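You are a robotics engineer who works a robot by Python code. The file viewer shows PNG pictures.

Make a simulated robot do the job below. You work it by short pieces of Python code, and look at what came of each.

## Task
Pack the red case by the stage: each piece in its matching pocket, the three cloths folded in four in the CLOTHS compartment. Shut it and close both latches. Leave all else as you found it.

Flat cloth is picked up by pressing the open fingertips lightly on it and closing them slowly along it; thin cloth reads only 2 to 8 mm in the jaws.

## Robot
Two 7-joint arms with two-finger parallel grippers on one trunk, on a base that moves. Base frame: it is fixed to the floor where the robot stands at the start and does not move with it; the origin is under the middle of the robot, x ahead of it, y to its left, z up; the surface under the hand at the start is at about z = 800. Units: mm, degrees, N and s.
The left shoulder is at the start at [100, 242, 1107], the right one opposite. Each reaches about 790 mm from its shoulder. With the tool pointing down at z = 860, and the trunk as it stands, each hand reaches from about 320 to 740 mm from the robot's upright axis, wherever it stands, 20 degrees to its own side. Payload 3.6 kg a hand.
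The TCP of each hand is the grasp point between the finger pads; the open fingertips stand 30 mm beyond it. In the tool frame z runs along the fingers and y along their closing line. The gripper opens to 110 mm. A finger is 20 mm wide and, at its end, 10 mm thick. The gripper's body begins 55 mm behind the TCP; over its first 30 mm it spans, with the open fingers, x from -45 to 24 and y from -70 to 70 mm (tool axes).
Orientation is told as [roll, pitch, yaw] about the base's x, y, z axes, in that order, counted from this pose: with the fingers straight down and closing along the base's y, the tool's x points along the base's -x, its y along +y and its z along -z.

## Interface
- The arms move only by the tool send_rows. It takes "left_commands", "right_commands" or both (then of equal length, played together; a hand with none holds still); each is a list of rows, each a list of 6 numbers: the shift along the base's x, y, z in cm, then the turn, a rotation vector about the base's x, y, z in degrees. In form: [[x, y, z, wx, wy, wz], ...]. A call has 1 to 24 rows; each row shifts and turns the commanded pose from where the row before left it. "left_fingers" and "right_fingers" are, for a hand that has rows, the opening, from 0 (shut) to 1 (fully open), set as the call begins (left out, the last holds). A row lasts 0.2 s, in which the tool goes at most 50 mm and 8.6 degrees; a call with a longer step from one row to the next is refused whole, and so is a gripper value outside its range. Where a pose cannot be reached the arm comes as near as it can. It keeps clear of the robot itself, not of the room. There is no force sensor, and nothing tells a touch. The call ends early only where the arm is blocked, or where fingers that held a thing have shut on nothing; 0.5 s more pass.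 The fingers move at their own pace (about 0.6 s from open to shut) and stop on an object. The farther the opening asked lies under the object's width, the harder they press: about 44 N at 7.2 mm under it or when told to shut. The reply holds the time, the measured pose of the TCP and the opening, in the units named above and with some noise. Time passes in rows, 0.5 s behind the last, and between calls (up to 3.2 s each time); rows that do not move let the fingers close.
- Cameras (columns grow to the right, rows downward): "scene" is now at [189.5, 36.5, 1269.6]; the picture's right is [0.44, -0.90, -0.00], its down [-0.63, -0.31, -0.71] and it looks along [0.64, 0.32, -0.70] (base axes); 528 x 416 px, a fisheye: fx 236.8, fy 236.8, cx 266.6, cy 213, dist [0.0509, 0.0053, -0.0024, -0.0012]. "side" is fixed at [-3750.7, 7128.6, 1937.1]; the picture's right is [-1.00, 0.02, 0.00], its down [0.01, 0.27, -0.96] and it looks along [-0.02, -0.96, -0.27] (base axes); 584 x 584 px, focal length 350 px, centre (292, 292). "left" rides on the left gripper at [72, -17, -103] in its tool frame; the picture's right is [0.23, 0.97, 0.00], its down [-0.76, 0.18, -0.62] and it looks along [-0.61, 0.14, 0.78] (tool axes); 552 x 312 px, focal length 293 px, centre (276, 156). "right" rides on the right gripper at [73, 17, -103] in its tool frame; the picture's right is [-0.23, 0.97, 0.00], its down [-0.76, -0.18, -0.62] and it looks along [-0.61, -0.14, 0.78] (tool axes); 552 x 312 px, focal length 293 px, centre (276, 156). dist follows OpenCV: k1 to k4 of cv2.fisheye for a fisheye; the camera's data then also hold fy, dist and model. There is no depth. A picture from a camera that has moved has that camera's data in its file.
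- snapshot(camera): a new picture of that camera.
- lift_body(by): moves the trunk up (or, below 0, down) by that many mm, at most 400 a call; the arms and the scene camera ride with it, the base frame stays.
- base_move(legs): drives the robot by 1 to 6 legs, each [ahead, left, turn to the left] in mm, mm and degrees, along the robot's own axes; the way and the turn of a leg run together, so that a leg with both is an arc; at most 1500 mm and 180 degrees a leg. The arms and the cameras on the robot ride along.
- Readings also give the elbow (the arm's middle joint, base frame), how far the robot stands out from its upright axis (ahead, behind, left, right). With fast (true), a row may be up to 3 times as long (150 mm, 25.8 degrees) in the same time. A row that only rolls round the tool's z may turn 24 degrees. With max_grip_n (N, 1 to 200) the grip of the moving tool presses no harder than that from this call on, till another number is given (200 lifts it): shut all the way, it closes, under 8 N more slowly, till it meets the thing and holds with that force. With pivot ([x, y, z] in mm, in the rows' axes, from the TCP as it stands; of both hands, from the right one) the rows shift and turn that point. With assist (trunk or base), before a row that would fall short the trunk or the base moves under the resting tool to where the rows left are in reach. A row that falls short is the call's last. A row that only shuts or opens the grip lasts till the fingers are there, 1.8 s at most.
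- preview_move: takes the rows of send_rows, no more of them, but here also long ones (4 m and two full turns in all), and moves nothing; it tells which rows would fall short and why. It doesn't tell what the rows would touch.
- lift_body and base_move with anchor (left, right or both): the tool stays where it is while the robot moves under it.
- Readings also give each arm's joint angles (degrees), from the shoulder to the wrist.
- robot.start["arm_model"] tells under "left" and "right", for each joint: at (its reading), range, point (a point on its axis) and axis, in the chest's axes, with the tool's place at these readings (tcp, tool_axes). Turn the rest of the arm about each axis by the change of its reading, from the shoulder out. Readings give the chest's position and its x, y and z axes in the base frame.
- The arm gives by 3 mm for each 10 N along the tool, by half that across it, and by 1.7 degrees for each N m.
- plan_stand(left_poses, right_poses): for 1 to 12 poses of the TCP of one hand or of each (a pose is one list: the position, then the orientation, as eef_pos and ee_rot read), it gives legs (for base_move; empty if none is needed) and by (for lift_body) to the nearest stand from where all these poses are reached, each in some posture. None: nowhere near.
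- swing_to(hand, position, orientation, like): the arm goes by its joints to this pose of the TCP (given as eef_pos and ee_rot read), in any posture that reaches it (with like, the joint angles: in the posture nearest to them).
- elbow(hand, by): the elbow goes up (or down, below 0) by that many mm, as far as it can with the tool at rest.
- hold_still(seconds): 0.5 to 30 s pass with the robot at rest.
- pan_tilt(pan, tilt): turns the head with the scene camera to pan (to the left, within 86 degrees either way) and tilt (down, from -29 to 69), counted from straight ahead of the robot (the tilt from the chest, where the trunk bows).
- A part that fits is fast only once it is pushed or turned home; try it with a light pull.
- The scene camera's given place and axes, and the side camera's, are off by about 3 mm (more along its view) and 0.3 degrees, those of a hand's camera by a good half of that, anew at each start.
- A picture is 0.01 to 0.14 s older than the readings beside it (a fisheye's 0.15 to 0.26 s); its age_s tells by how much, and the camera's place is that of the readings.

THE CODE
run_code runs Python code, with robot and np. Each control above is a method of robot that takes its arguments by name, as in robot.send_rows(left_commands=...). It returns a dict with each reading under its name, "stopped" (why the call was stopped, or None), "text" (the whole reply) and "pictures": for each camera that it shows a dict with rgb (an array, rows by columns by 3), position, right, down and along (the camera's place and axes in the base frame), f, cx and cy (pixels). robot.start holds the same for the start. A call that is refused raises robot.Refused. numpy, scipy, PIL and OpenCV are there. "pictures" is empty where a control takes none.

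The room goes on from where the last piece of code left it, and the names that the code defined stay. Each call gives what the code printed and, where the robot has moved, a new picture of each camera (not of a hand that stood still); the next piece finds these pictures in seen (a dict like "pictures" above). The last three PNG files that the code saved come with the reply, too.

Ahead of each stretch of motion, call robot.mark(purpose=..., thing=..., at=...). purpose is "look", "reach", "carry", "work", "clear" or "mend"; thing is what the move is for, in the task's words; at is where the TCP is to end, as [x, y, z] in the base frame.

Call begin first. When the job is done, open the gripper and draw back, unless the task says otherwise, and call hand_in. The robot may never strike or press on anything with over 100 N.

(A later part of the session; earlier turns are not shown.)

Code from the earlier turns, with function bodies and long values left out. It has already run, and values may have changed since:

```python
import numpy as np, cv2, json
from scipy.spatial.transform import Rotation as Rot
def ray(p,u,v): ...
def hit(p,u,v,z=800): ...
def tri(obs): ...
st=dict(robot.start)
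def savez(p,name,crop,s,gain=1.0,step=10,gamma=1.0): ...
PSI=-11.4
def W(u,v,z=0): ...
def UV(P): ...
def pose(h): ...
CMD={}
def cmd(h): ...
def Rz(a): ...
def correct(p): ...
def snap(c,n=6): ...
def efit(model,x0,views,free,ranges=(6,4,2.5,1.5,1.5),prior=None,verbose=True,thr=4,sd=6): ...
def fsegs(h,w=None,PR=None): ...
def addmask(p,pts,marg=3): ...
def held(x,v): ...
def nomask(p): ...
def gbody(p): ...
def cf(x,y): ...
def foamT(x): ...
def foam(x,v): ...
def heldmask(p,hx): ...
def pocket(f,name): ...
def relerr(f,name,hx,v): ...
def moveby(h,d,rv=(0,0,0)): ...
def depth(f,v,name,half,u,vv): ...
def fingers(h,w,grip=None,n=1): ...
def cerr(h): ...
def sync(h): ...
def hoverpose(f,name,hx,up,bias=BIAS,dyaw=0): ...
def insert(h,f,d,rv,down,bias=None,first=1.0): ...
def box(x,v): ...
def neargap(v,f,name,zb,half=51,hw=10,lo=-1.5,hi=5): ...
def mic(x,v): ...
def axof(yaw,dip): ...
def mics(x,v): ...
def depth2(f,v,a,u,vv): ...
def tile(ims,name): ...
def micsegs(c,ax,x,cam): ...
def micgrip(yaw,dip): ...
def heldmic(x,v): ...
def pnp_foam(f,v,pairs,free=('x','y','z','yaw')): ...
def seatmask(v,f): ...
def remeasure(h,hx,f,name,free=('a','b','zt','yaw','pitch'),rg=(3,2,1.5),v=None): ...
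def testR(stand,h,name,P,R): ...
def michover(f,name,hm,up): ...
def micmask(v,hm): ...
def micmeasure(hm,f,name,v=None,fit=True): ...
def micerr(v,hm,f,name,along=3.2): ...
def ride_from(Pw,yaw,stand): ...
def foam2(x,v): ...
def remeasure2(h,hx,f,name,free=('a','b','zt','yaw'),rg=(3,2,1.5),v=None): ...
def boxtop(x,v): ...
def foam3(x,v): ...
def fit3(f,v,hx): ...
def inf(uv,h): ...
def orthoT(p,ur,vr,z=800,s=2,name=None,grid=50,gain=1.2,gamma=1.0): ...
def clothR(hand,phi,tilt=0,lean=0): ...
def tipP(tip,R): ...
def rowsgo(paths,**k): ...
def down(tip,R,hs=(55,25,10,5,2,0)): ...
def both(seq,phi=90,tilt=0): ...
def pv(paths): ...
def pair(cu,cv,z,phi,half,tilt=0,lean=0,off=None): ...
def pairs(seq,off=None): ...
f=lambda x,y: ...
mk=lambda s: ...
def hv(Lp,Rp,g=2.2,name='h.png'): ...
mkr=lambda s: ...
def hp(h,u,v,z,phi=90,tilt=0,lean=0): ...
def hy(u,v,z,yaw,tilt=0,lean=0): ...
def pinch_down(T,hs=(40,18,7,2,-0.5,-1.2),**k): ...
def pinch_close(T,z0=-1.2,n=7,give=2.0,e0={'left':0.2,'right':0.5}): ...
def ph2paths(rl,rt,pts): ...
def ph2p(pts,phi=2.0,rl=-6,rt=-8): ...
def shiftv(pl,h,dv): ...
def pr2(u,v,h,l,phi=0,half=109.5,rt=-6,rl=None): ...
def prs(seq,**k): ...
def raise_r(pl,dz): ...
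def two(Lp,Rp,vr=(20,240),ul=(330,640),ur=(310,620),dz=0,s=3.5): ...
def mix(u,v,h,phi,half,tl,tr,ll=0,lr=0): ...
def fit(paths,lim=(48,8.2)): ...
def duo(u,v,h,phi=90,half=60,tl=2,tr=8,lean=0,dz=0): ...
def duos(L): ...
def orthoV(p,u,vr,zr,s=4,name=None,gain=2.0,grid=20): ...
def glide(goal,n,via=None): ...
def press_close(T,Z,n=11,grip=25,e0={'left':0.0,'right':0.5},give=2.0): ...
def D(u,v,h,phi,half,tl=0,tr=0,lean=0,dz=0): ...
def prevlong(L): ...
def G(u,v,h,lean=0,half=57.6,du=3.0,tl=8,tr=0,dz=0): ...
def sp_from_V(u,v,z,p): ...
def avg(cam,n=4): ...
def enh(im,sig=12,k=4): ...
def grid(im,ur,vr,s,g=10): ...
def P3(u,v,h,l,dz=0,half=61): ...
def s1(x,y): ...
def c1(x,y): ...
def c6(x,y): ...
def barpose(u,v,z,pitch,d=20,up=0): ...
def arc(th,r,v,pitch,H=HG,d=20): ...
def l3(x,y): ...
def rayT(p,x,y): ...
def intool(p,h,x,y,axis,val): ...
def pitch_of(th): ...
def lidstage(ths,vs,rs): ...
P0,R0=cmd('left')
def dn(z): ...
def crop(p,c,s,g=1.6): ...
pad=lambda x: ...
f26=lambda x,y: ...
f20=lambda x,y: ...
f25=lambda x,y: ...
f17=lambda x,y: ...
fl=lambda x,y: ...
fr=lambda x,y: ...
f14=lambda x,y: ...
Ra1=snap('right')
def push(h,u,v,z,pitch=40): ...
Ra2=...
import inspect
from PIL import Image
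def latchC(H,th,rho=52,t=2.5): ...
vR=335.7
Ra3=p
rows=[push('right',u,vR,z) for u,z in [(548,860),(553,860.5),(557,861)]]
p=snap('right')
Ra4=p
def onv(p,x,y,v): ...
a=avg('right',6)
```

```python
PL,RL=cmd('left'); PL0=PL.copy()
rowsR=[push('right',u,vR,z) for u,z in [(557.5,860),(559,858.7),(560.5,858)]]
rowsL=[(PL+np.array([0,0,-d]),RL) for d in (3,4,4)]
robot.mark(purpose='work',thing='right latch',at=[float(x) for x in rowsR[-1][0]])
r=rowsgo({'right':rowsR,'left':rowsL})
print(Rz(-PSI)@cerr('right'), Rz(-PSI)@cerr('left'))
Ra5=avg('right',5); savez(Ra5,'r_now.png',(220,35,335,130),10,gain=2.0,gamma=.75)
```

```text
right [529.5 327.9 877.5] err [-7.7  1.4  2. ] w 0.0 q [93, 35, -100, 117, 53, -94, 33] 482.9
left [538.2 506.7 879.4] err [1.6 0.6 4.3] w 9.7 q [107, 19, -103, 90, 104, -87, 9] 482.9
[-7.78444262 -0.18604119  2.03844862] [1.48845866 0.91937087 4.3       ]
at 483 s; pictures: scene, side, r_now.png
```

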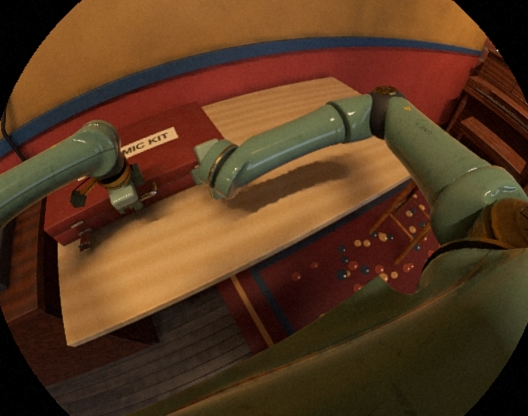

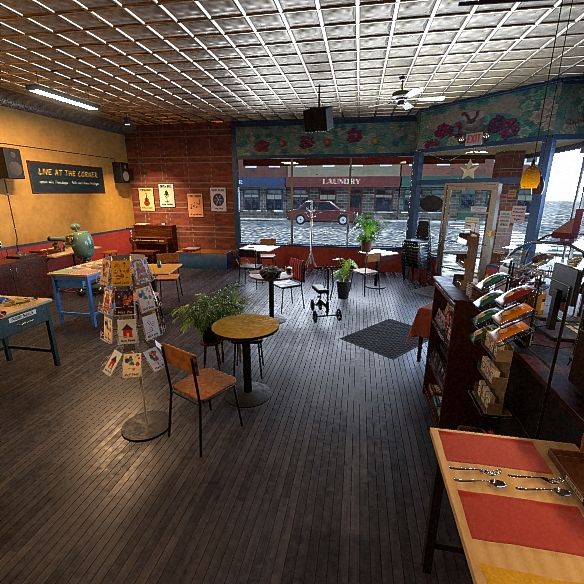

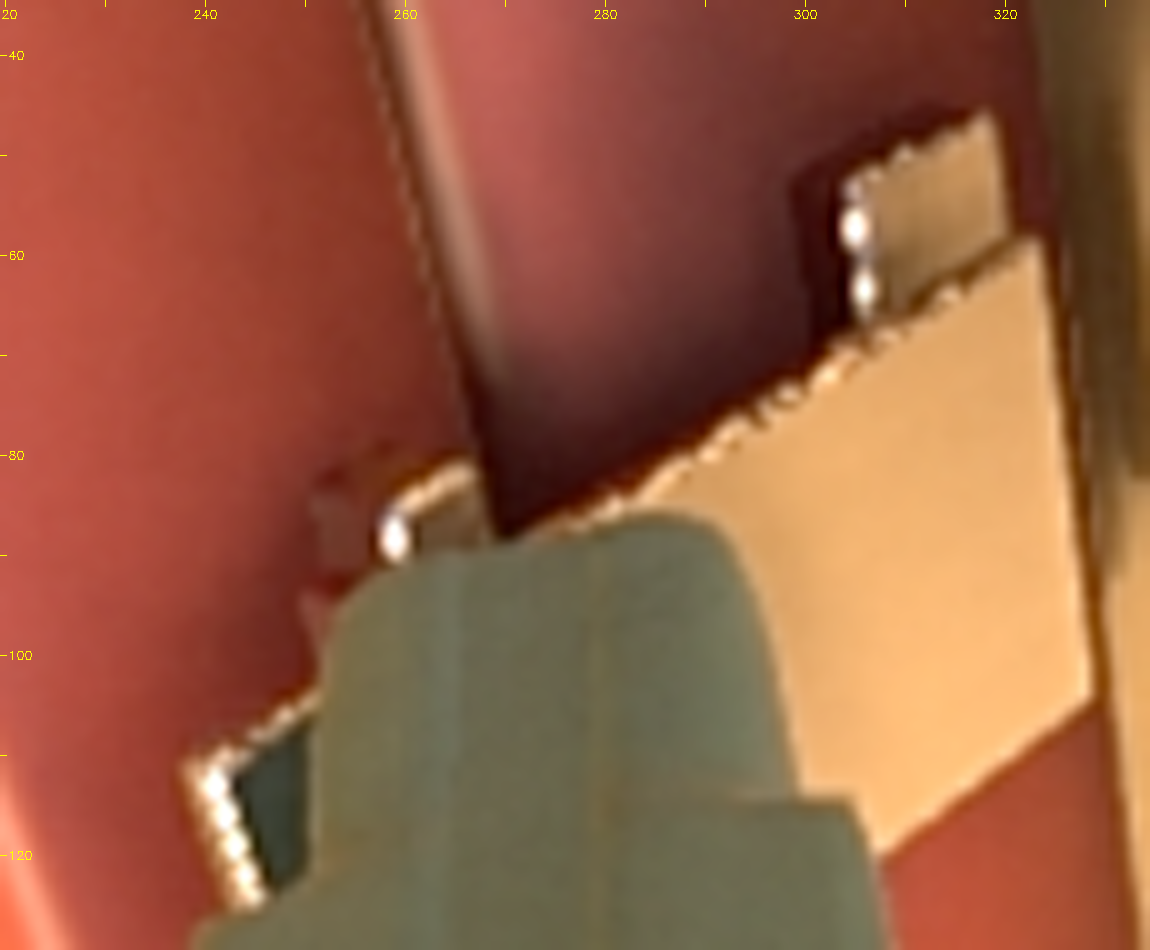

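```python
Ra5=avg('right',12)
def proj(p,P):
    d=np.array(P,float)-p['position']; z=d@p['along']
    return np.array([p['cx']+p['f']*(d@p['right'])/z,p['cy']+p['f']*(d@p['down'])/z])
vp=proj(Ra5,Ra5['position']+np.array([0,0,-1000.])); print('vertical vp',vp)
for n,(x,y) in [('mount',(304.5,53)),('keeper',(258.5,86)),('plate R',(241,111.5)),('plate L',(307.5,120))]:
    print(n,(vp[1]-y)/(vp[0]-x))
for n,(x,y),v in [('tipouter',(240.5,112),321),('root',(323,58),321),('keepTopFront',(258.5,86),317.6),('keepBotFront',(266.5,80.5),317.6),('keepTopBack',(250.5,83.5),317.6),('hookfront',(249.5,94.5),321),('mount top',(304.5,53),316),('mount bot',(318.5,45.5),316),('rootL',(329,105),351)]:
    print(n,onv(Ra5,x,y,v))
savez(Ra5,'r_now.png',(150,0,400,200),5,gain=2.5,gamma=.7)
savez(Ra5,'r_now2.png',(230,70,280,130),16,gain=2.5,gamma=.7,step=5)
savez(Ra2,'r_now3.png',(130,35,270,140),8,gain=2.5,gamma=.7)
```

```text
vertical vp [ 821.00764986 -240.31088538]
mount -0.5678732647150799
keeper -0.5801003514485547
plate R -0.6065624918242906
plate L -0.7016660520525261
tipouter [556.9 321.  875.9]
root [560.7 321.  813.6]
keepTopFront [564.  317.6 858.1]
keepBotFront [564.9 317.6 852. ]
keepTopBack [571.  317.6 858.2]
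hookfront [567.5 321.  862.7]
mount top [567.5 316.  820.7]
mount bot [567.  316.  809.6]
rootL [559.5 351.  814.9]
at 483 s; pictures: r_now.png, r_now2.png, r_now3.png
```

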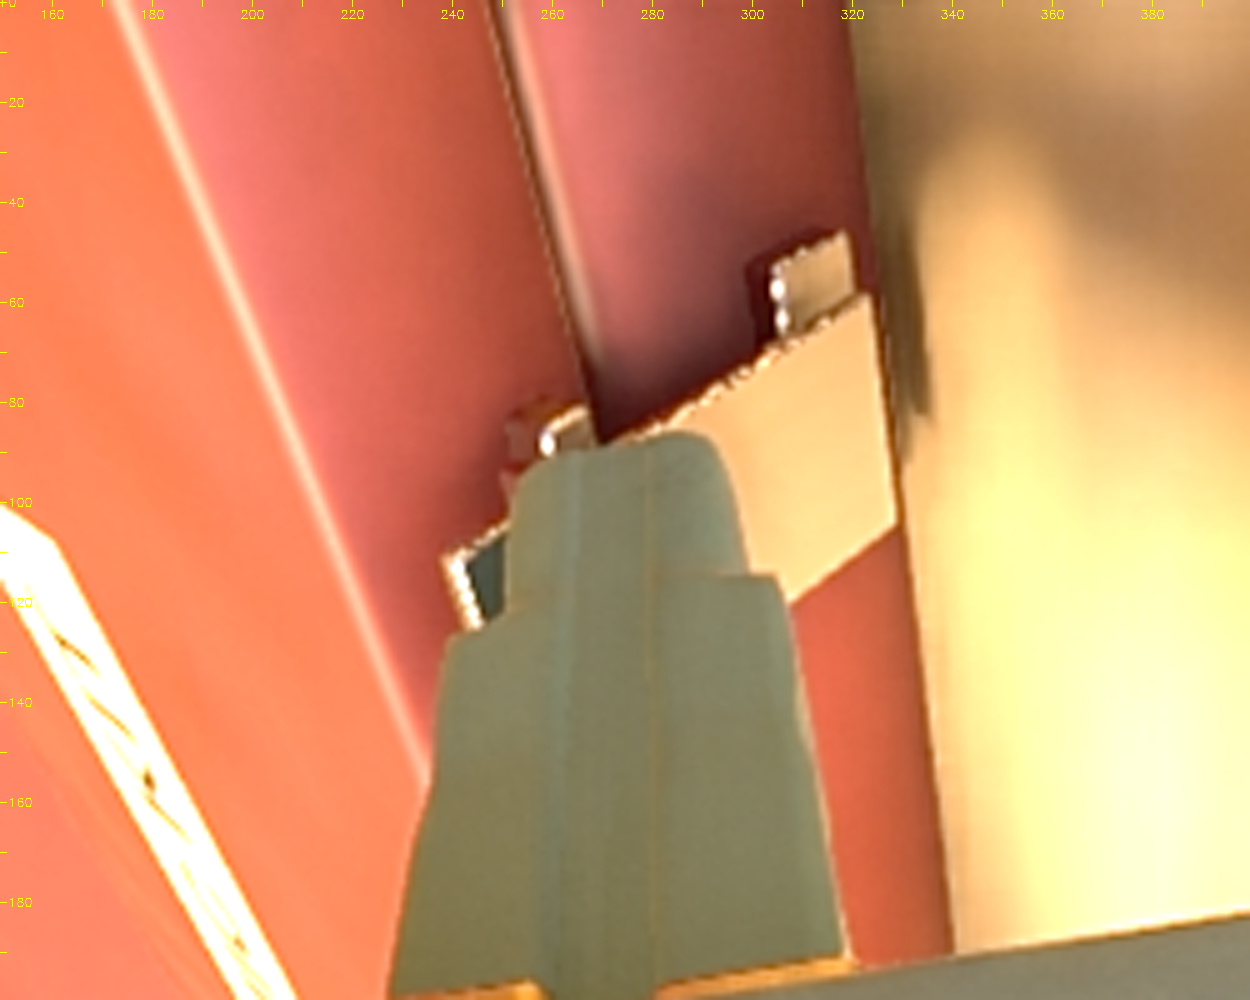

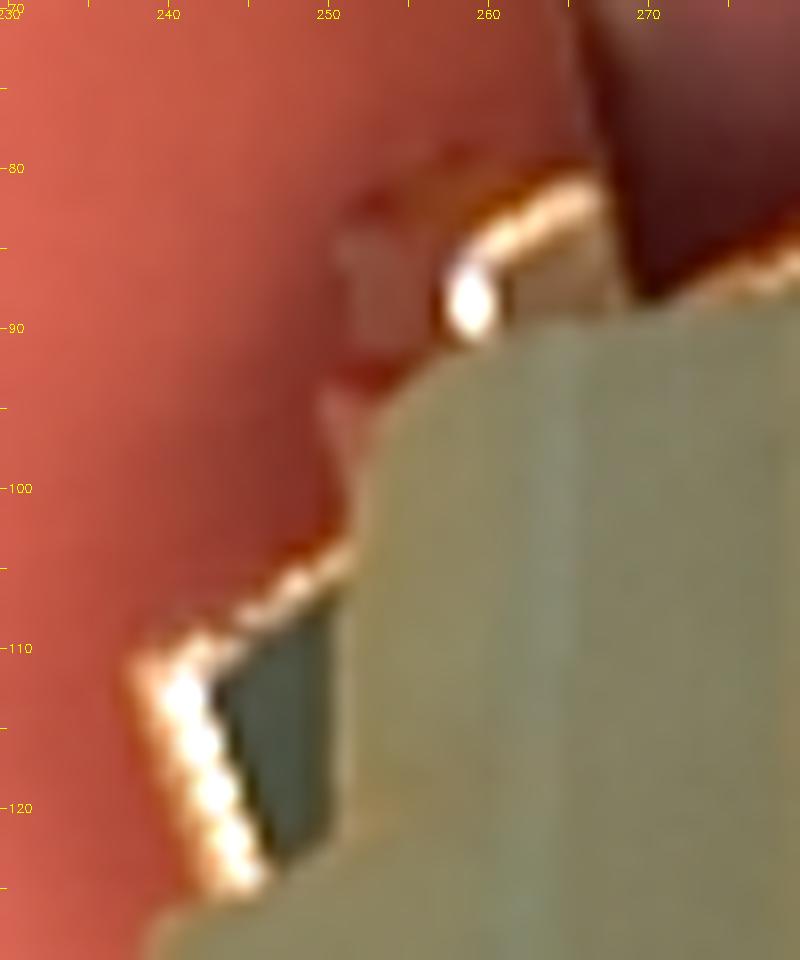

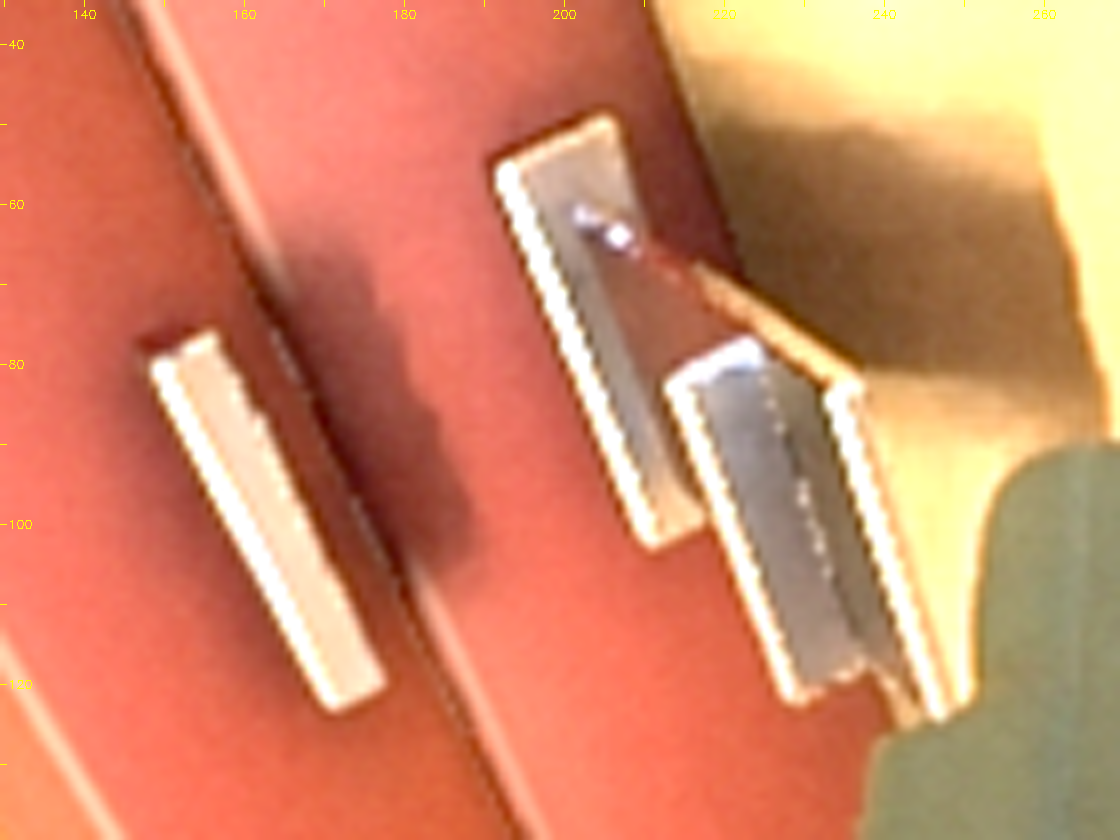

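```python
rowsR=[push('right',u,vR,z) for u,z in [(562.5,857.4),(564.5,856.8)]]
robot.mark(purpose='work',thing='right latch',at=[float(x) for x in rowsR[-1][0]])
r=rowsgo({'right':rowsR})
print(Rz(-PSI)@cerr('right'), Rz(-PSI)@cerr('left'))
Ra6=avg('right',8); savez(Ra6,'r_now.png',(220,35,345,130),9,gain=2.0,gamma=.75)
```

```text
right [532.2 327.9 877.6] err [-9.   1.5  3.3] w 0.0 q [93, 35, -100, 116, 53, -94, 32] 483.6
[-9.11714317 -0.26029481  3.33844862] [1.48845866 0.91937087 4.3       ]
Traceback (most recent call last):
  File "code215", line 3, in avg
    ps=[snap(cam) for _ in range(n)];p=dict(ps[0]);p['rgb']=np.mean([q['rgb'] for q in ps],0).astype(np.float32);return p
        ~~~~^^^^^
  File "code21", line 20, in snap
    p['cx']=275.5;p['cy']=155.5;p['hand']=c;p['w']=st[c+'_grip_width'];correct(p);p['mask']=gmask(p,p['w'])
                                                                                            ~~~~~^^^^^^^^^^
  File "code21", line 13, in gmask
    hull([[x,s*(w/2+d),z] for x in(-10.,10.) for d,z in((0,30.3),(11,30.3),(0,0),(14,0))])
    ~~~~^^^^^^^^^^^^^^^^^^^^^^^^^^^^^^^^^^^^^^^^^^^^^^^^^^^^^^^^^^^^^^^^^^^^^^^^^^^^^^^^^^
  File "code21", line 11, in hull
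    uv=proj(p,np.array(pts)@R.T+P);cv2.fillConvexPoly(m,cv2.convexHull(np.clip(uv,-3000,3000).round().astype(np.int32)),1)
                                                        ~~~~~~~~~~~~~~^^^^^^^^^^^^^^^^^^^^^^^^^^^^^^^^^^^^^^^^^^^^^^^^^
cv2.error: OpenCV(4.12.0) /io/opencv/modules/imgproc/src/convhull.cpp:143: error: (-215:Assertion failed) total >= 0 && (depth == CV_32F || depth == CV_32S) in function 'convexHull'
at 484 s; pictures: scene, side
```

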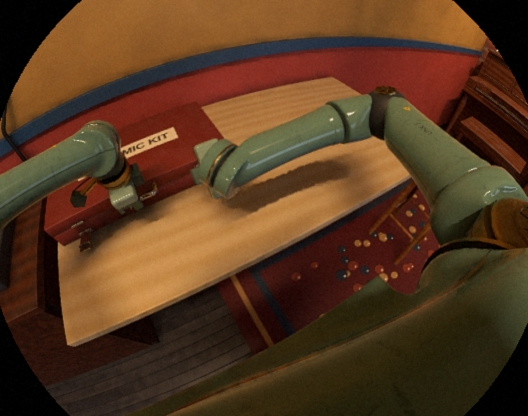

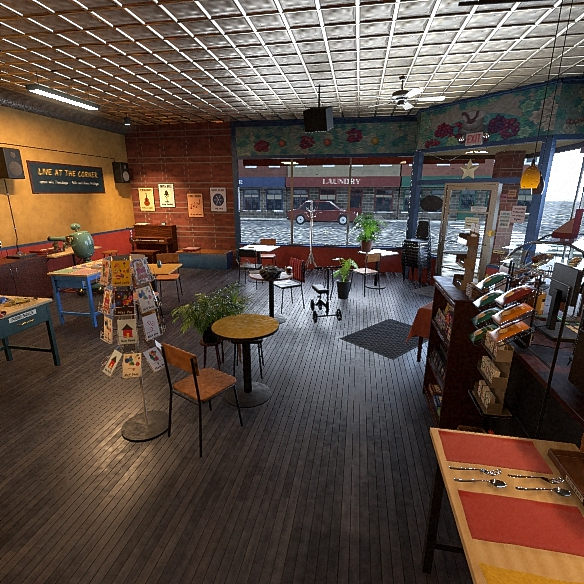

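```python
import linecache,re
t=''.join(linecache.cache['code2'][2]); exec(t[t.index('def proj('):t.index('def ray(')])
Ra6=avg('right',10); savez(Ra6,'r_now.png',(220,35,345,130),9,gain=2.0,gamma=.75)
```

```text
at 484 s; pictures: r_now.png
```

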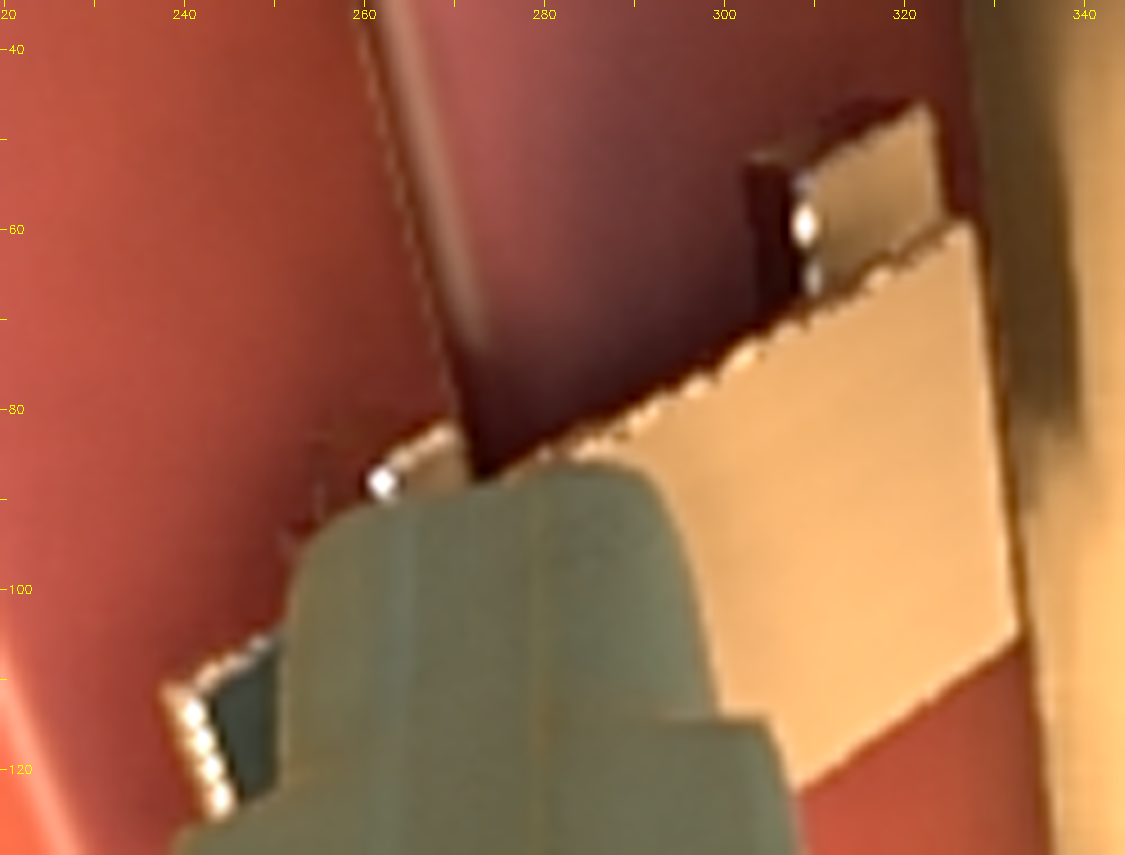

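```python
for n,(x,y),v in [('tipouter',(240.5,112),321),('root',(327,59),321),('keepTopFront',(261.7,87),317.6),('keepBotFront',(270,81.5),317.6),('hookfront',(251,94.5),321),('mount top',(308.5,54),316),('mount bot',(322.5,46),316),('rootL',(333,105.5),351)]:
    print(n,onv(Ra6,x,y,v))
from scipy.ndimage import map_coordinates
def edgefit(p,a,b,sign,ch=1,hw=3.5):
    a=np.array(a,float);b=np.array(b,float);L=np.linalg.norm(b-a);t=(b-a)/L;n=np.array([-t[1],t[0]])
    im=p['rgb'][...,ch].astype(float);out=[]
    for s in np.arange(0,L,0.5):
        o=np.arange(-hw,hw+.01,.1);q=a+s*t+o[:,None]*n
        val=map_coordinates(im,[q[:,1],q[:,0]],order=1)
        lo,hi=val[:5].mean(),val[-5:].mean();val=np.clip(val,min(lo,hi),max(lo,hi))
        f=((val-lo)/(hi-lo)).mean();out.append((s,hw-2*hw*f))
    out=np.array(out);k=np.polyfit(out[:,0],out[:,1],1)
    return a+k[1]*n, b+(k[1]+k[0]*L)*n
def plang(p,A,B,v):
    a=onv0(p,*A,v);b=onv0(p,*B,v);return np.degrees(np.arctan2(b[0]-a[0],a[2]-b[2])).round(2),a.round(1),b.round(1)
def onv0(p,x,y,v):
    d=ray(p,x,y); o=UV(p['position']); e=UV(p['position']+100*d)-o
    return o+(v-o[1])/e[1]*e
for nm,p_,A,B,A2,B2 in [('Ra3',Ra3,(272,85),(305,59),(304,113),(313,103)),('Ra4',Ra4,(280,84),(318,59.5),(309,117),(325,105.5)),('Ra5',Ra5,(284,83),(320,59.5),(310,118.5),(327,106)),('Ra6',Ra6,(290,81),(324,60),(311,121),(331,107))]:
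    print(nm,plang(p_,*edgefit(p_,A,B,1),321),plang(p_,*edgefit(p_,A2,B2,1),351))
```

```text
tipouter [560.2 321.  875.9]
root [560.8 321.  813.6]
keepTopFront [564.7 317.6 857.9]
keepBotFront [565.3 317.6 851.7]
hookfront [570.  321.  862.2]
mount top [567.4 316.  820.7]
mount bot [567.4 316.  809.2]
rootL [560.1 351.  814. ]
Ra3 (np.float64(8.02), array([554.7, 321. , 848.3]), array([558.9, 321. , 818.1])) (np.float64(11.77), array([557.7, 351. , 828.3]), array([560.1, 351. , 817. ]))
Ra4 (np.float64(-1.43), array([560.6, 321. , 846.6]), array([559.8, 321. , 816.9])) (np.float64(2.84), array([559.6, 351. , 831.5]), array([560.4, 351. , 816.4]))
Ra5 (np.float64(-2.13), array([560.4, 321. , 844.9]), array([559.3, 321. , 816.9])) (np.float64(2.33), array([559.5, 351. , 832.2]), array([560.1, 351. , 816.2]))
Ra6 (np.float64(-5.85), array([562.1, 321. , 841.7]), array([559.5, 321. , 816.7])) (np.float64(-0.46), array([560.6, 351. , 833.5]), array([560.5, 351. , 815.7]))
at 484 s; pictures: none, as the robot has not moved
```

```python
rowsR=[push('right',u,vR,z) for u,z in [(555,860),(543,866),(533,880),(528,897)]]
robot.mark(purpose='clear',thing='right latch',at=[float(x) for x in rowsR[-1][0]])
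r=rowsgo({'right':rowsR})
print(Rz(-PSI)@cerr('right'), Rz(-PSI)@cerr('left'))
Ra7=avg('right',10)
c=proj(Ra7,W(562,335,845)).round().astype(int);print(c)
savez(Ra7,'r_now.png',(max(0,c[0]-70),max(0,c[1]-55),c[0]+70,c[1]+55),8,gain=2.0,gamma=.75)
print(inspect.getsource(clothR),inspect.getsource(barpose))
print(UV(cmd('left')[0]),cmd('left')[1].round(2), (Rz(-PSI)@cmd('left')[1]).round(2))
```

```text
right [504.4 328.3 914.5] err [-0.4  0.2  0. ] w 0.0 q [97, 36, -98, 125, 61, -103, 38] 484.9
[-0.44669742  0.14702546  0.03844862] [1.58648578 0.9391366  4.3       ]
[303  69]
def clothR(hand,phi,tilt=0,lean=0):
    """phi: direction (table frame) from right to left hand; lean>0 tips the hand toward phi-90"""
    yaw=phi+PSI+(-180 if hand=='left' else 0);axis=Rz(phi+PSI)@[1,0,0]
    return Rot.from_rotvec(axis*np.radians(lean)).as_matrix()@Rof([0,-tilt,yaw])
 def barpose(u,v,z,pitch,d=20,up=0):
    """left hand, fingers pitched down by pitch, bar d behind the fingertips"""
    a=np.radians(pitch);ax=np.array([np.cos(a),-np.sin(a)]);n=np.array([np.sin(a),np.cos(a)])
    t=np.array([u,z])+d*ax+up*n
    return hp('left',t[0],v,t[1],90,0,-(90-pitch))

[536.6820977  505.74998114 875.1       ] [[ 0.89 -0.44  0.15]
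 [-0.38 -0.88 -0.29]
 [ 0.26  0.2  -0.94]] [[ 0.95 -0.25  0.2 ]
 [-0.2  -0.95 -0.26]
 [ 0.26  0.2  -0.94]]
at 485 s; pictures: scene, right, side, r_now.png
```

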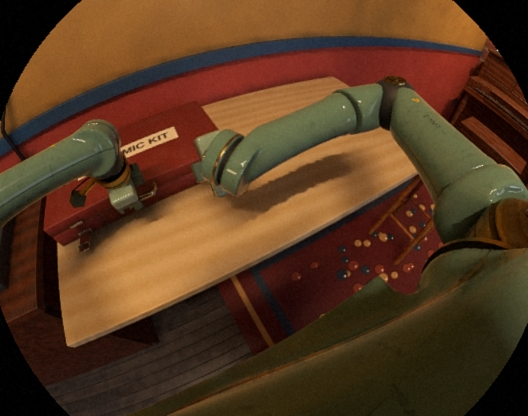

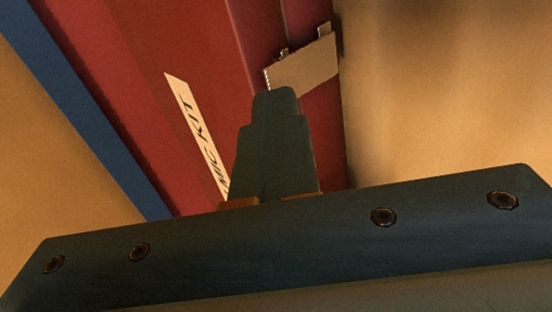

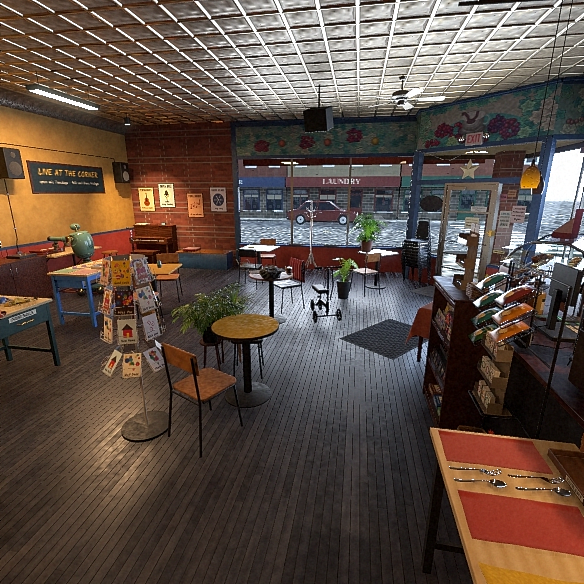

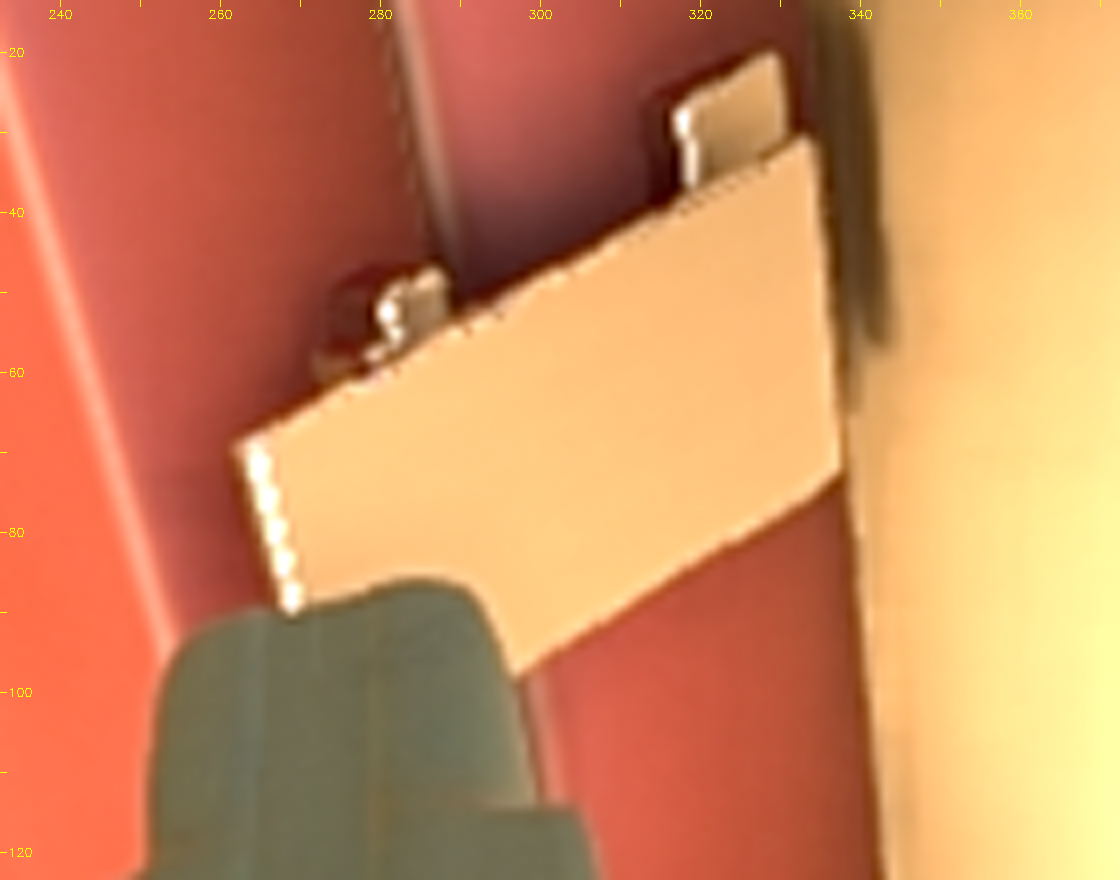

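```python
for n,(x,y),v in [('tipouter',(264.5,69),321),('root',(333.5,30),321),('keepTopFront',(281,51),317.6),('hookfront',(272,58),321),('rootL',(338,72.5),351)]:
    print(n,onv(Ra7,x,y,v))
print(plang(Ra7,*edgefit(Ra7,(300,96),(335,74.5),1),351), plang(Ra7,*edgefit(Ra7,(268,66),(330,32),1),321))
print(PSI,st['left_ee_rot'],st['right_ee_rot'])
print((Rz(-PSI)@cmd('right')[1]).round(2)); print((Rz(-PSI)@pose('left')[1]).round(2)); print((Rz(-PSI)@hp('left',0,0,0,90,0,-15)[1]).round(2))
L=snap('left'); Image.fromarray(np.clip(255*(L['rgb']*1.8/255.)**.8,0,255).astype(np.uint8)).resize((1104,624),Image.BICUBIC).save('l_now.png')
```

```text
tipouter [560.4 321.  875.9]
root [561.7 321.  813.2]
keepTopFront [564.2 317.6 858.4]
hookfront [569.2 321.  862.8]
rootL [560.  351.  814.8]
(np.float64(-2.51), array([561.2, 351. , 853.1]), array([559.6, 351. , 818.5])) (np.float64(-1.34), array([562.1, 321. , 871.9]), array([560.9, 321. , 817.4]))
-11.4 [15.3, -0.4, -101.8] [-50.2, 0.0, 78.7]
[[-0.63 -0.07  0.77]
 [ 0.2   0.95  0.25]
 [-0.75  0.31 -0.58]]
[[ 0.94 -0.26  0.2 ]
 [-0.2  -0.94 -0.26]
 [ 0.26  0.2  -0.94]]
[[ 0.95 -0.25  0.2 ]
 [-0.2  -0.95 -0.25]
 [ 0.25  0.2  -0.95]]
at 485 s; pictures: l_now.png
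```

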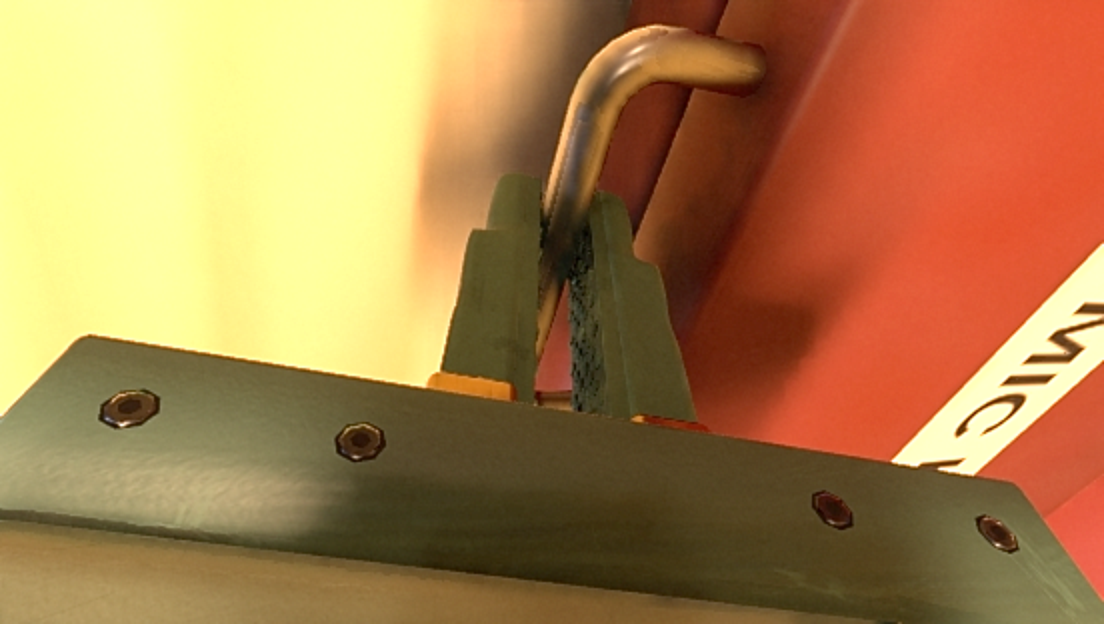

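```python
print(R0.round(3)); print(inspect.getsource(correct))
t=''.join(linecache.cache['code2'][2]); print([l for l in t.split('\n') if l.startswith('R0')])
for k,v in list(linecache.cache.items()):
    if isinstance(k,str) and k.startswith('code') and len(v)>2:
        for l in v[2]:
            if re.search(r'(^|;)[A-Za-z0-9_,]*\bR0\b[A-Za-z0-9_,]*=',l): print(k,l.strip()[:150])
Rbad=R0.copy(); R0=np.diag([-1.,1,-1])
for h in list(CMD): CMD[h]=(CMD[h][0],CMD[h][1]@Rbad.T@R0)
for h in ('left','right'):
    print(h,(Rz(-PSI)@cmd(h)[1]).round(2),np.degrees(Rot.from_matrix(cmd(h)[1]@pose(h)[1].T).magnitude()).round(2), 'tip',UV(pose(h)[0]+30*pose(h)[1][:,2]).round(1))
S=avg('scene',8); savez(S,'s_now.png',(30,150,260,290),5,gain=1.6,gamma=.8)
```

```text
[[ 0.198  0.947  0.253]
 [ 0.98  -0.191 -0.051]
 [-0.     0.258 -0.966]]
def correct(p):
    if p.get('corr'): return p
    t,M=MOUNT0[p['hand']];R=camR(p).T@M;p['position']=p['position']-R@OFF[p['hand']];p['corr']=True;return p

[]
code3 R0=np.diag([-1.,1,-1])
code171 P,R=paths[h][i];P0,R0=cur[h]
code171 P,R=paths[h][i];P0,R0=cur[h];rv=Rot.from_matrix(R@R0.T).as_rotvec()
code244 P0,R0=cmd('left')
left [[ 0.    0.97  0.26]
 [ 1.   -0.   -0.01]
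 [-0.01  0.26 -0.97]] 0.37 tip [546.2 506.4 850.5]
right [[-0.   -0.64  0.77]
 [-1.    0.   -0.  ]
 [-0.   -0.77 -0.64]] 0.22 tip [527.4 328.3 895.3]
at 485 s; pictures: s_now.png
```

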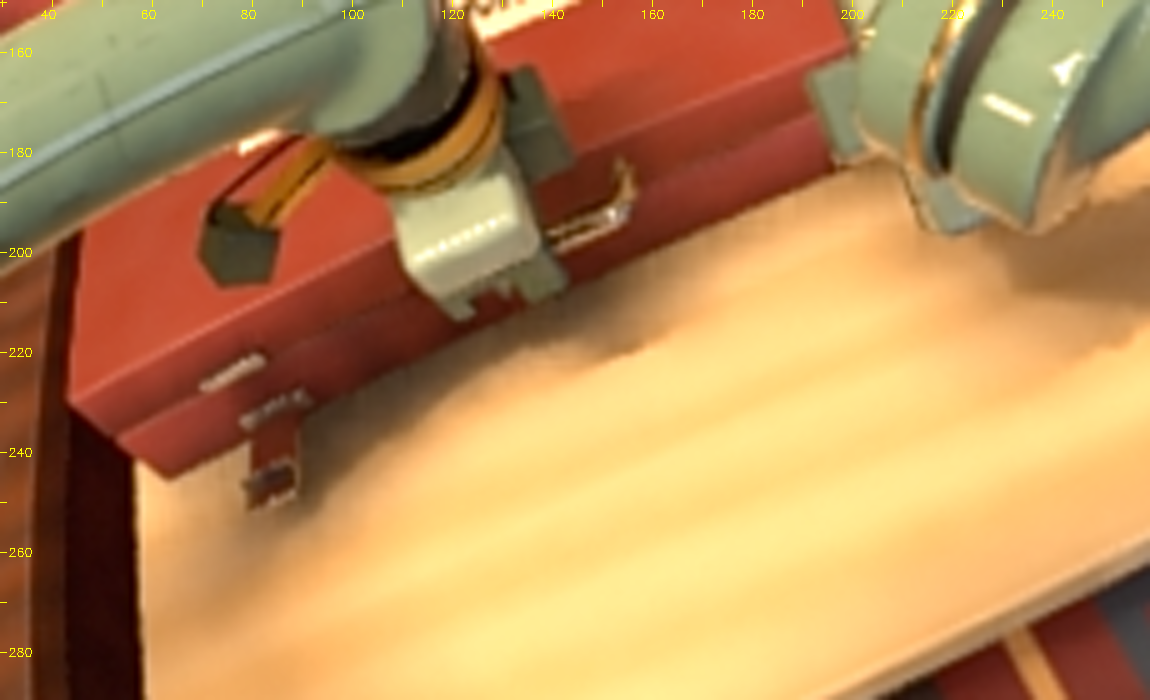

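```python
def onu(p,x,y,u):
    d=ray(p,x,y); o=UV(p['position']); e=UV(p['position']+100*d)-o
    return (o+(u-o[0])/e[0]*e).round(1)
print('lid edge',onu(Ra7,253,94,572),onu(Ra7,234,22,572),'seam',onu(Ra7,282,20,571),'foot',onu(Ra7,343,120,571))
def bez(P,n):
    from scipy.interpolate import CubicSpline
    P=np.array(P,float);d=np.r_[0,np.cumsum(np.linalg.norm(np.diff(P[:,:3],axis=0),axis=1))];d/=d[-1]
    t=np.arange(1,n+1)/n;s=0.5*t+0.5*(3*t*t-2*t**3)
    return CubicSpline(d,P,bc_type='natural')(s)
PLc,RLc=cmd('left'); tl=UV(PLc+30*RLc[:,2]); print(tl)
Lw=[(tl[0],tl[1],tl[2]+4,75),(tl[0]+.8,tl[1],tl[2]+5,75),(541.5,506,868,75)]+[tuple(x) for x in bez([(541.5,506,868,75),(532,512,895,73),(495,585,895,60),(468,655,862,44),(462,671,840,40)],9)]
tr=UV(cmd('right')[0]+30*cmd('right')[1][:,2]); print(tr)
Rw=[(*tr,40)]*2+[tuple(x) for x in bez([(*tr,40),(548,348,916,45),(588,410,918,54),(611,460,903,59),(615,470,890,60)],9)]+[(615,470,884,60)]
pa={'left':[push('left',*x) for x in Lw],'right':[push('right',*x) for x in Rw]}
print(np.round(Lw),np.round(Rw)); pa=fit(pa); print(len(pa['left'])); print(pv(pa))
print(UV(st['left_elbow']) if 'left_elbow' in st else [k for k in st if 'elbow' in k])
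S=avg('scene',8); savez(S,'s_now.png',(0,120,160,360),5,gain=2.6,gamma=.7)
for q in [(45,305),(0,325),(35,200),(67,346),(58,243)]: print(q,UV(hit(S,*q,800)).round())
```

```text
lid edge [572.  337.5 882. ] [572.  293.2 880.1] seam [571.  303.2 847.5] foot [571.  403.6 803. ]
[544.49695636 505.584686   846.13621811]
[527.79400338 328.12095289 895.17792309]
[[544. 506. 850.  75.]
 [545. 506. 851.  75.]
 [542. 506. 868.  75.]
 [537. 508. 884.  74.]
 [528. 517. 900.  72.]
 [516. 537. 905.  68.]
 [502. 568. 900.  63.]
 [489. 600. 891.  57.]
 [478. 627. 881.  51.]
 [471. 648. 869.  46.]
 [465. 662. 853.  42.]
 [462. 671. 840.  40.]] [[528. 328. 895.  40.]
 [528. 328. 895.  40.]
 [535. 335. 904.  42.]
 [546. 346. 915.  45.]
 [559. 362. 921.  48.]
 [572. 382. 921.  51.]
 [586. 405. 919.  53.]
 [597. 429. 916.  56.]
 [606. 449. 911.  58.]
 [612. 462. 901.  59.]
 [615. 470. 890.  60.]
 [615. 470. 884.  60.]]
12
every row is in reach
True
[ 356.14154469  752.23469751 1122.1       ]
(45, 305) [437. 838. 800.]
(0, 325) [ 441. 1025.  800.]
(35, 200) [834. 898. 800.]
(67, 346) [320. 786. 800.]
(58, 243) [598. 784. 800.]
at 485 s; pictures: scene, side, s_now.png
```

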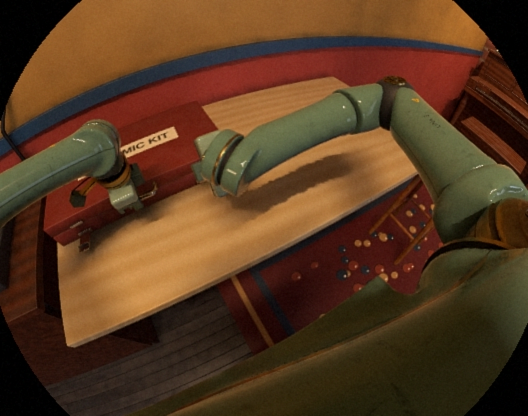

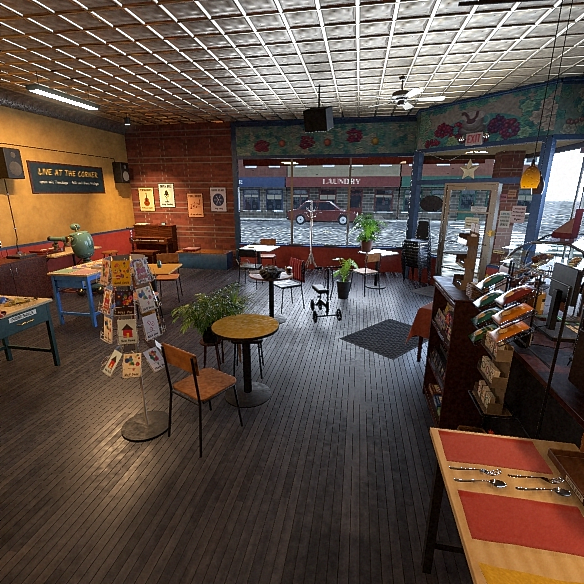

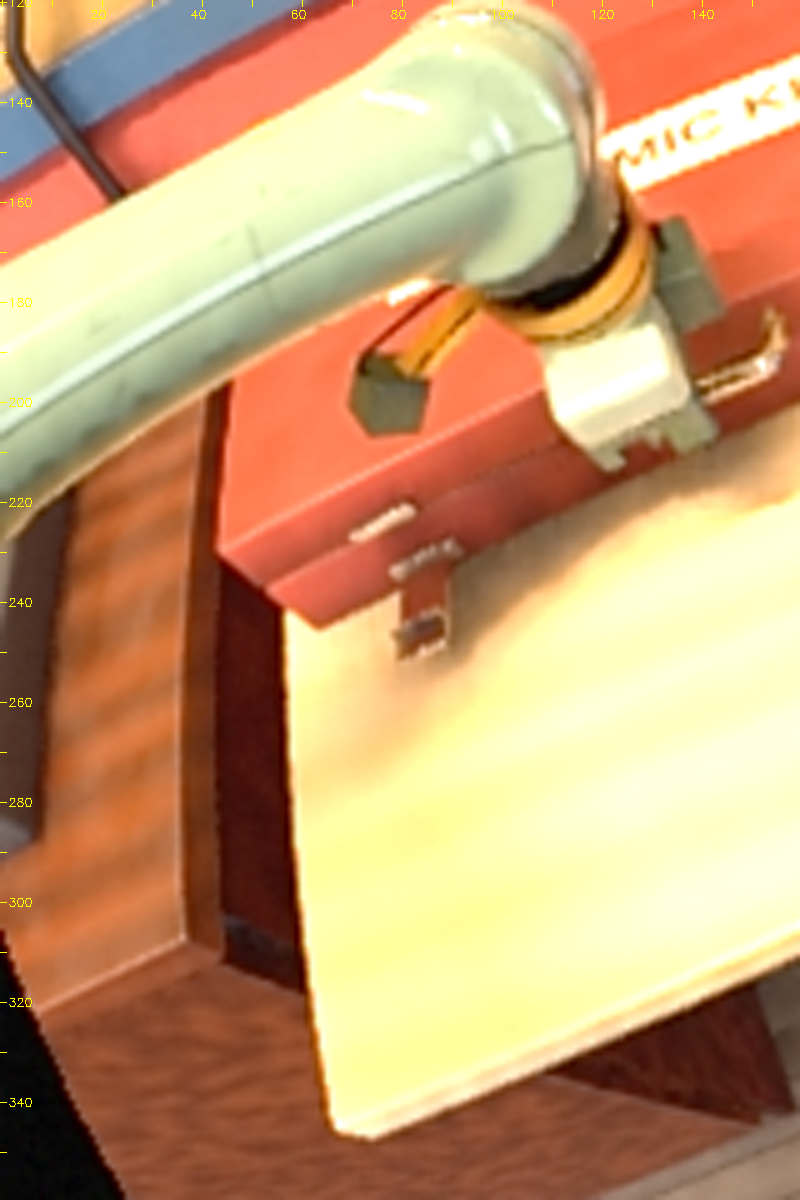

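```python
Rw[-1]=(615,470,882.5,60)
pa=fit({'left':[push('left',*x) for x in Lw],'right':[push('right',*x) for x in Rw]})
robot.mark(purpose='reach',thing='left latch',at=[float(x) for x in pa['left'][-1][0]])
r=rowsgo(pa,left_fingers=0.22)
print(Rz(-PSI)@cerr('right'), Rz(-PSI)@cerr('left'))
La1=avg('left',10)
c=proj(La1,W(550,671,835)).round().astype(int);print(c)
savez(La1,'l_now.png',(max(0,c[0]-80),max(0,c[1]-65),c[0]+80,c[1]+65),7,gain=1.8,gamma=.75)
```

```text
left [440.3 672.8 859.1] err [ 1.6  1.5 -0.2] w 23.6 q [98, 59, -115, 139, 39, -89, 35] 488.3
right [600.  469.8 910.5] err [-0.1 -0.2  2. ] w 0.0 q [98, 4, -89, 73, 84, -94, 11] 488.3
[-0.01437476 -0.2406366   2.01923789] [ 1.28361112  1.80258185 -0.18362829]
[344  76]
at 488 s; pictures: scene, right, left, side, l_now.png
```

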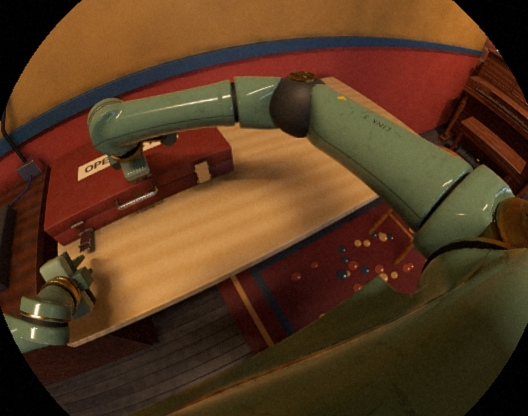

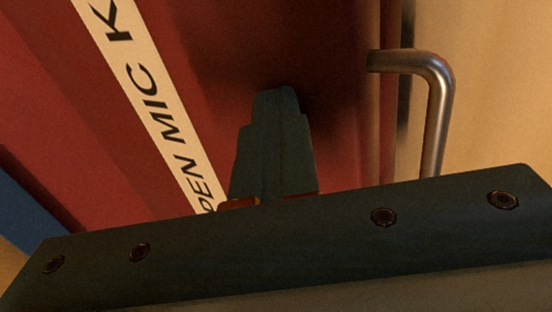

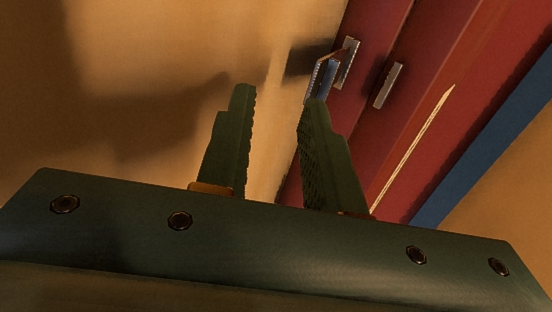

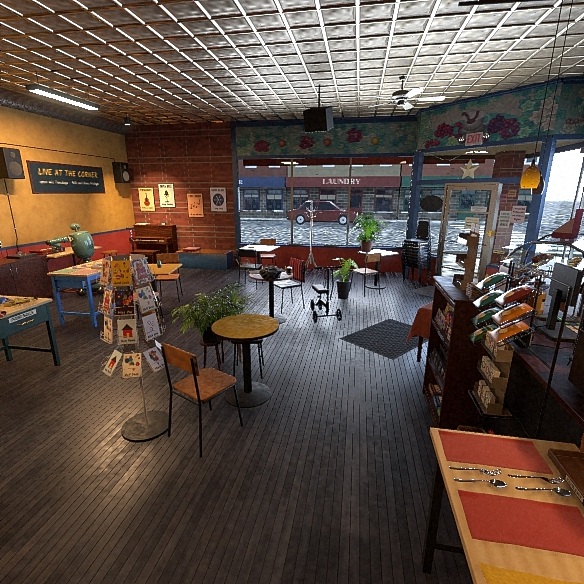

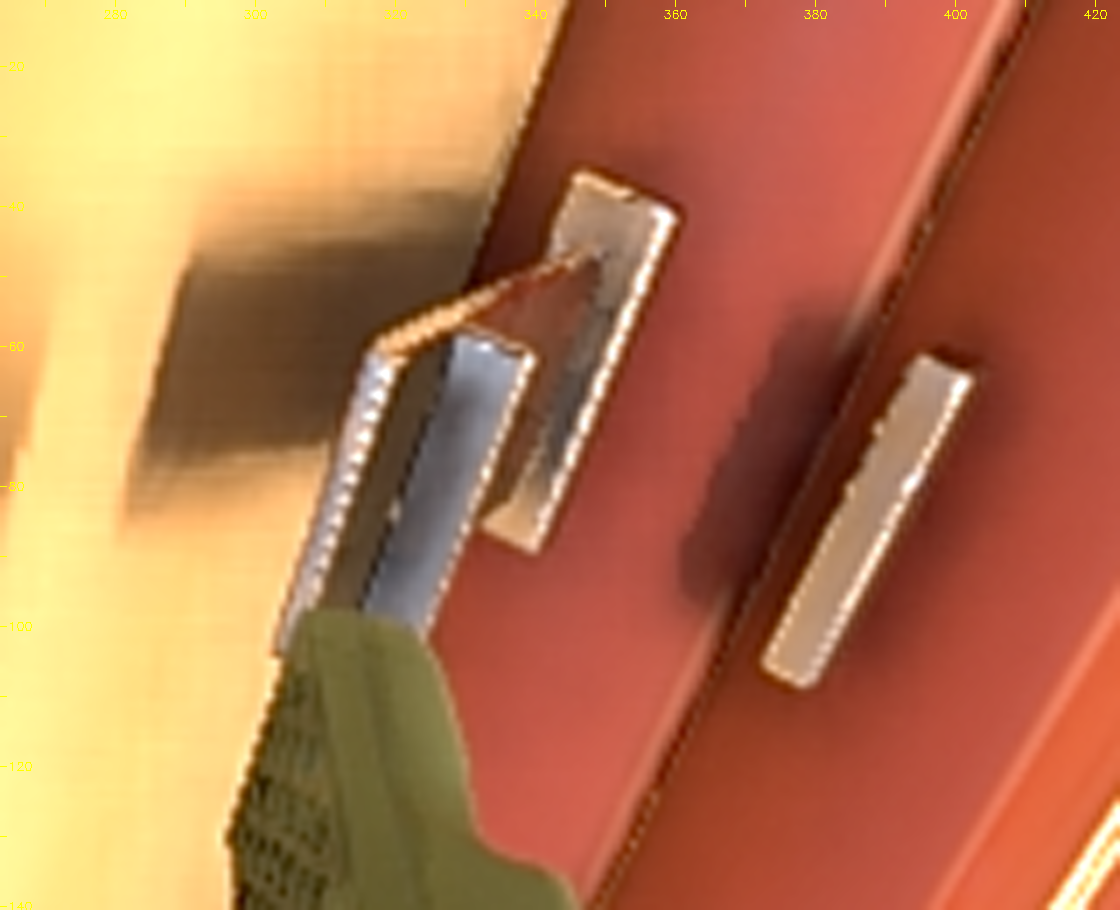

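```python
from scipy.optimize import least_squares
mod=[((564.3,18,858.3),(402,64.5)),((564.3,-18,858.3),(379,108.5)),((564.3,18,852),(395,61.5)),((564.3,-18,852),(372.5,105)),
     ((567.4,20,821),(359.5,41)),((567.4,-20,821),(340,89)),((567.4,20,809.5),(346,35)),((567.4,-20,809.5),(332.5,85))]
def res(x): return np.concatenate([proj(La1,W(m[0]+x[0],m[1]+x[1],m[2]+x[2]))-np.array(q) for m,q in mod])
s=least_squares(res,[5,671,3]);print(s.x.round(1),res(s.x).round(1))
for vv in (s.x[1],671):
  for n,q,dv in [('tipLtop',(319.5,61.5),15),('tipLbot',(316,60.5),15),('tipRbot',(302.5,104),-15),('hook',(339.5,61.5),15),('root',(348,47),15),('keep',(402,64.5),18),('mount',(359.5,41),20)]:
    print(vv.__round__(1),n,onv(La1,*q,vv+dv))
print(onu(La1,332,51,571+s.x[0]), UV(hit(La1,332,51,803)))
# same on the right latch
for n,q,v in [('tip',(236,83),321),('hook',(214,82),321),('root',(202,61),321),('keep',(149,80),317.6)]: print(n,onv(Ra2,*q,v))
```

```text
[  8.3 670.3   5.7] [ 0.3  0.7  0.6  0.4 -0.7 -0.   0.   0.1  0.5  0.4  0.8 -0.2  1.2  0.7
 -2.9 -2.3]
670.3 tipLtop [514.4 685.3 830.6]
670.3 tipLbot [513.2 685.3 828.7]
670.3 tipRbot [511.7 655.3 829.9]
670.3 hook [530.5 685.3 836.2]
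670.3 root [567.5 685.3 822.6]
670.3 keep [573.9 688.3 863.3]
670.3 mount [576.3 690.3 826. ]
671 tipLtop [512.5 686.  831.5]
671 tipLbot [511.3 686.  829.6]
671 tipRbot [510.5 656.  830.6]
671 hook [528.4 686.  837.1]
671 root [565.  686.  823.7]
671 keep [571.1 689.  863.9]
671 mount [573.4 691.  827.1]
[579.3 673.8 805.6] [584.85897157 672.03952996 803.        ]
tip [501.7 321.  828.9]
hook [518.  321.  834.8]
root [563.1 321.  819.1]
keep [564.8 317.6 859.5]
at 488 s; pictures: none, as the robot has not moved
```

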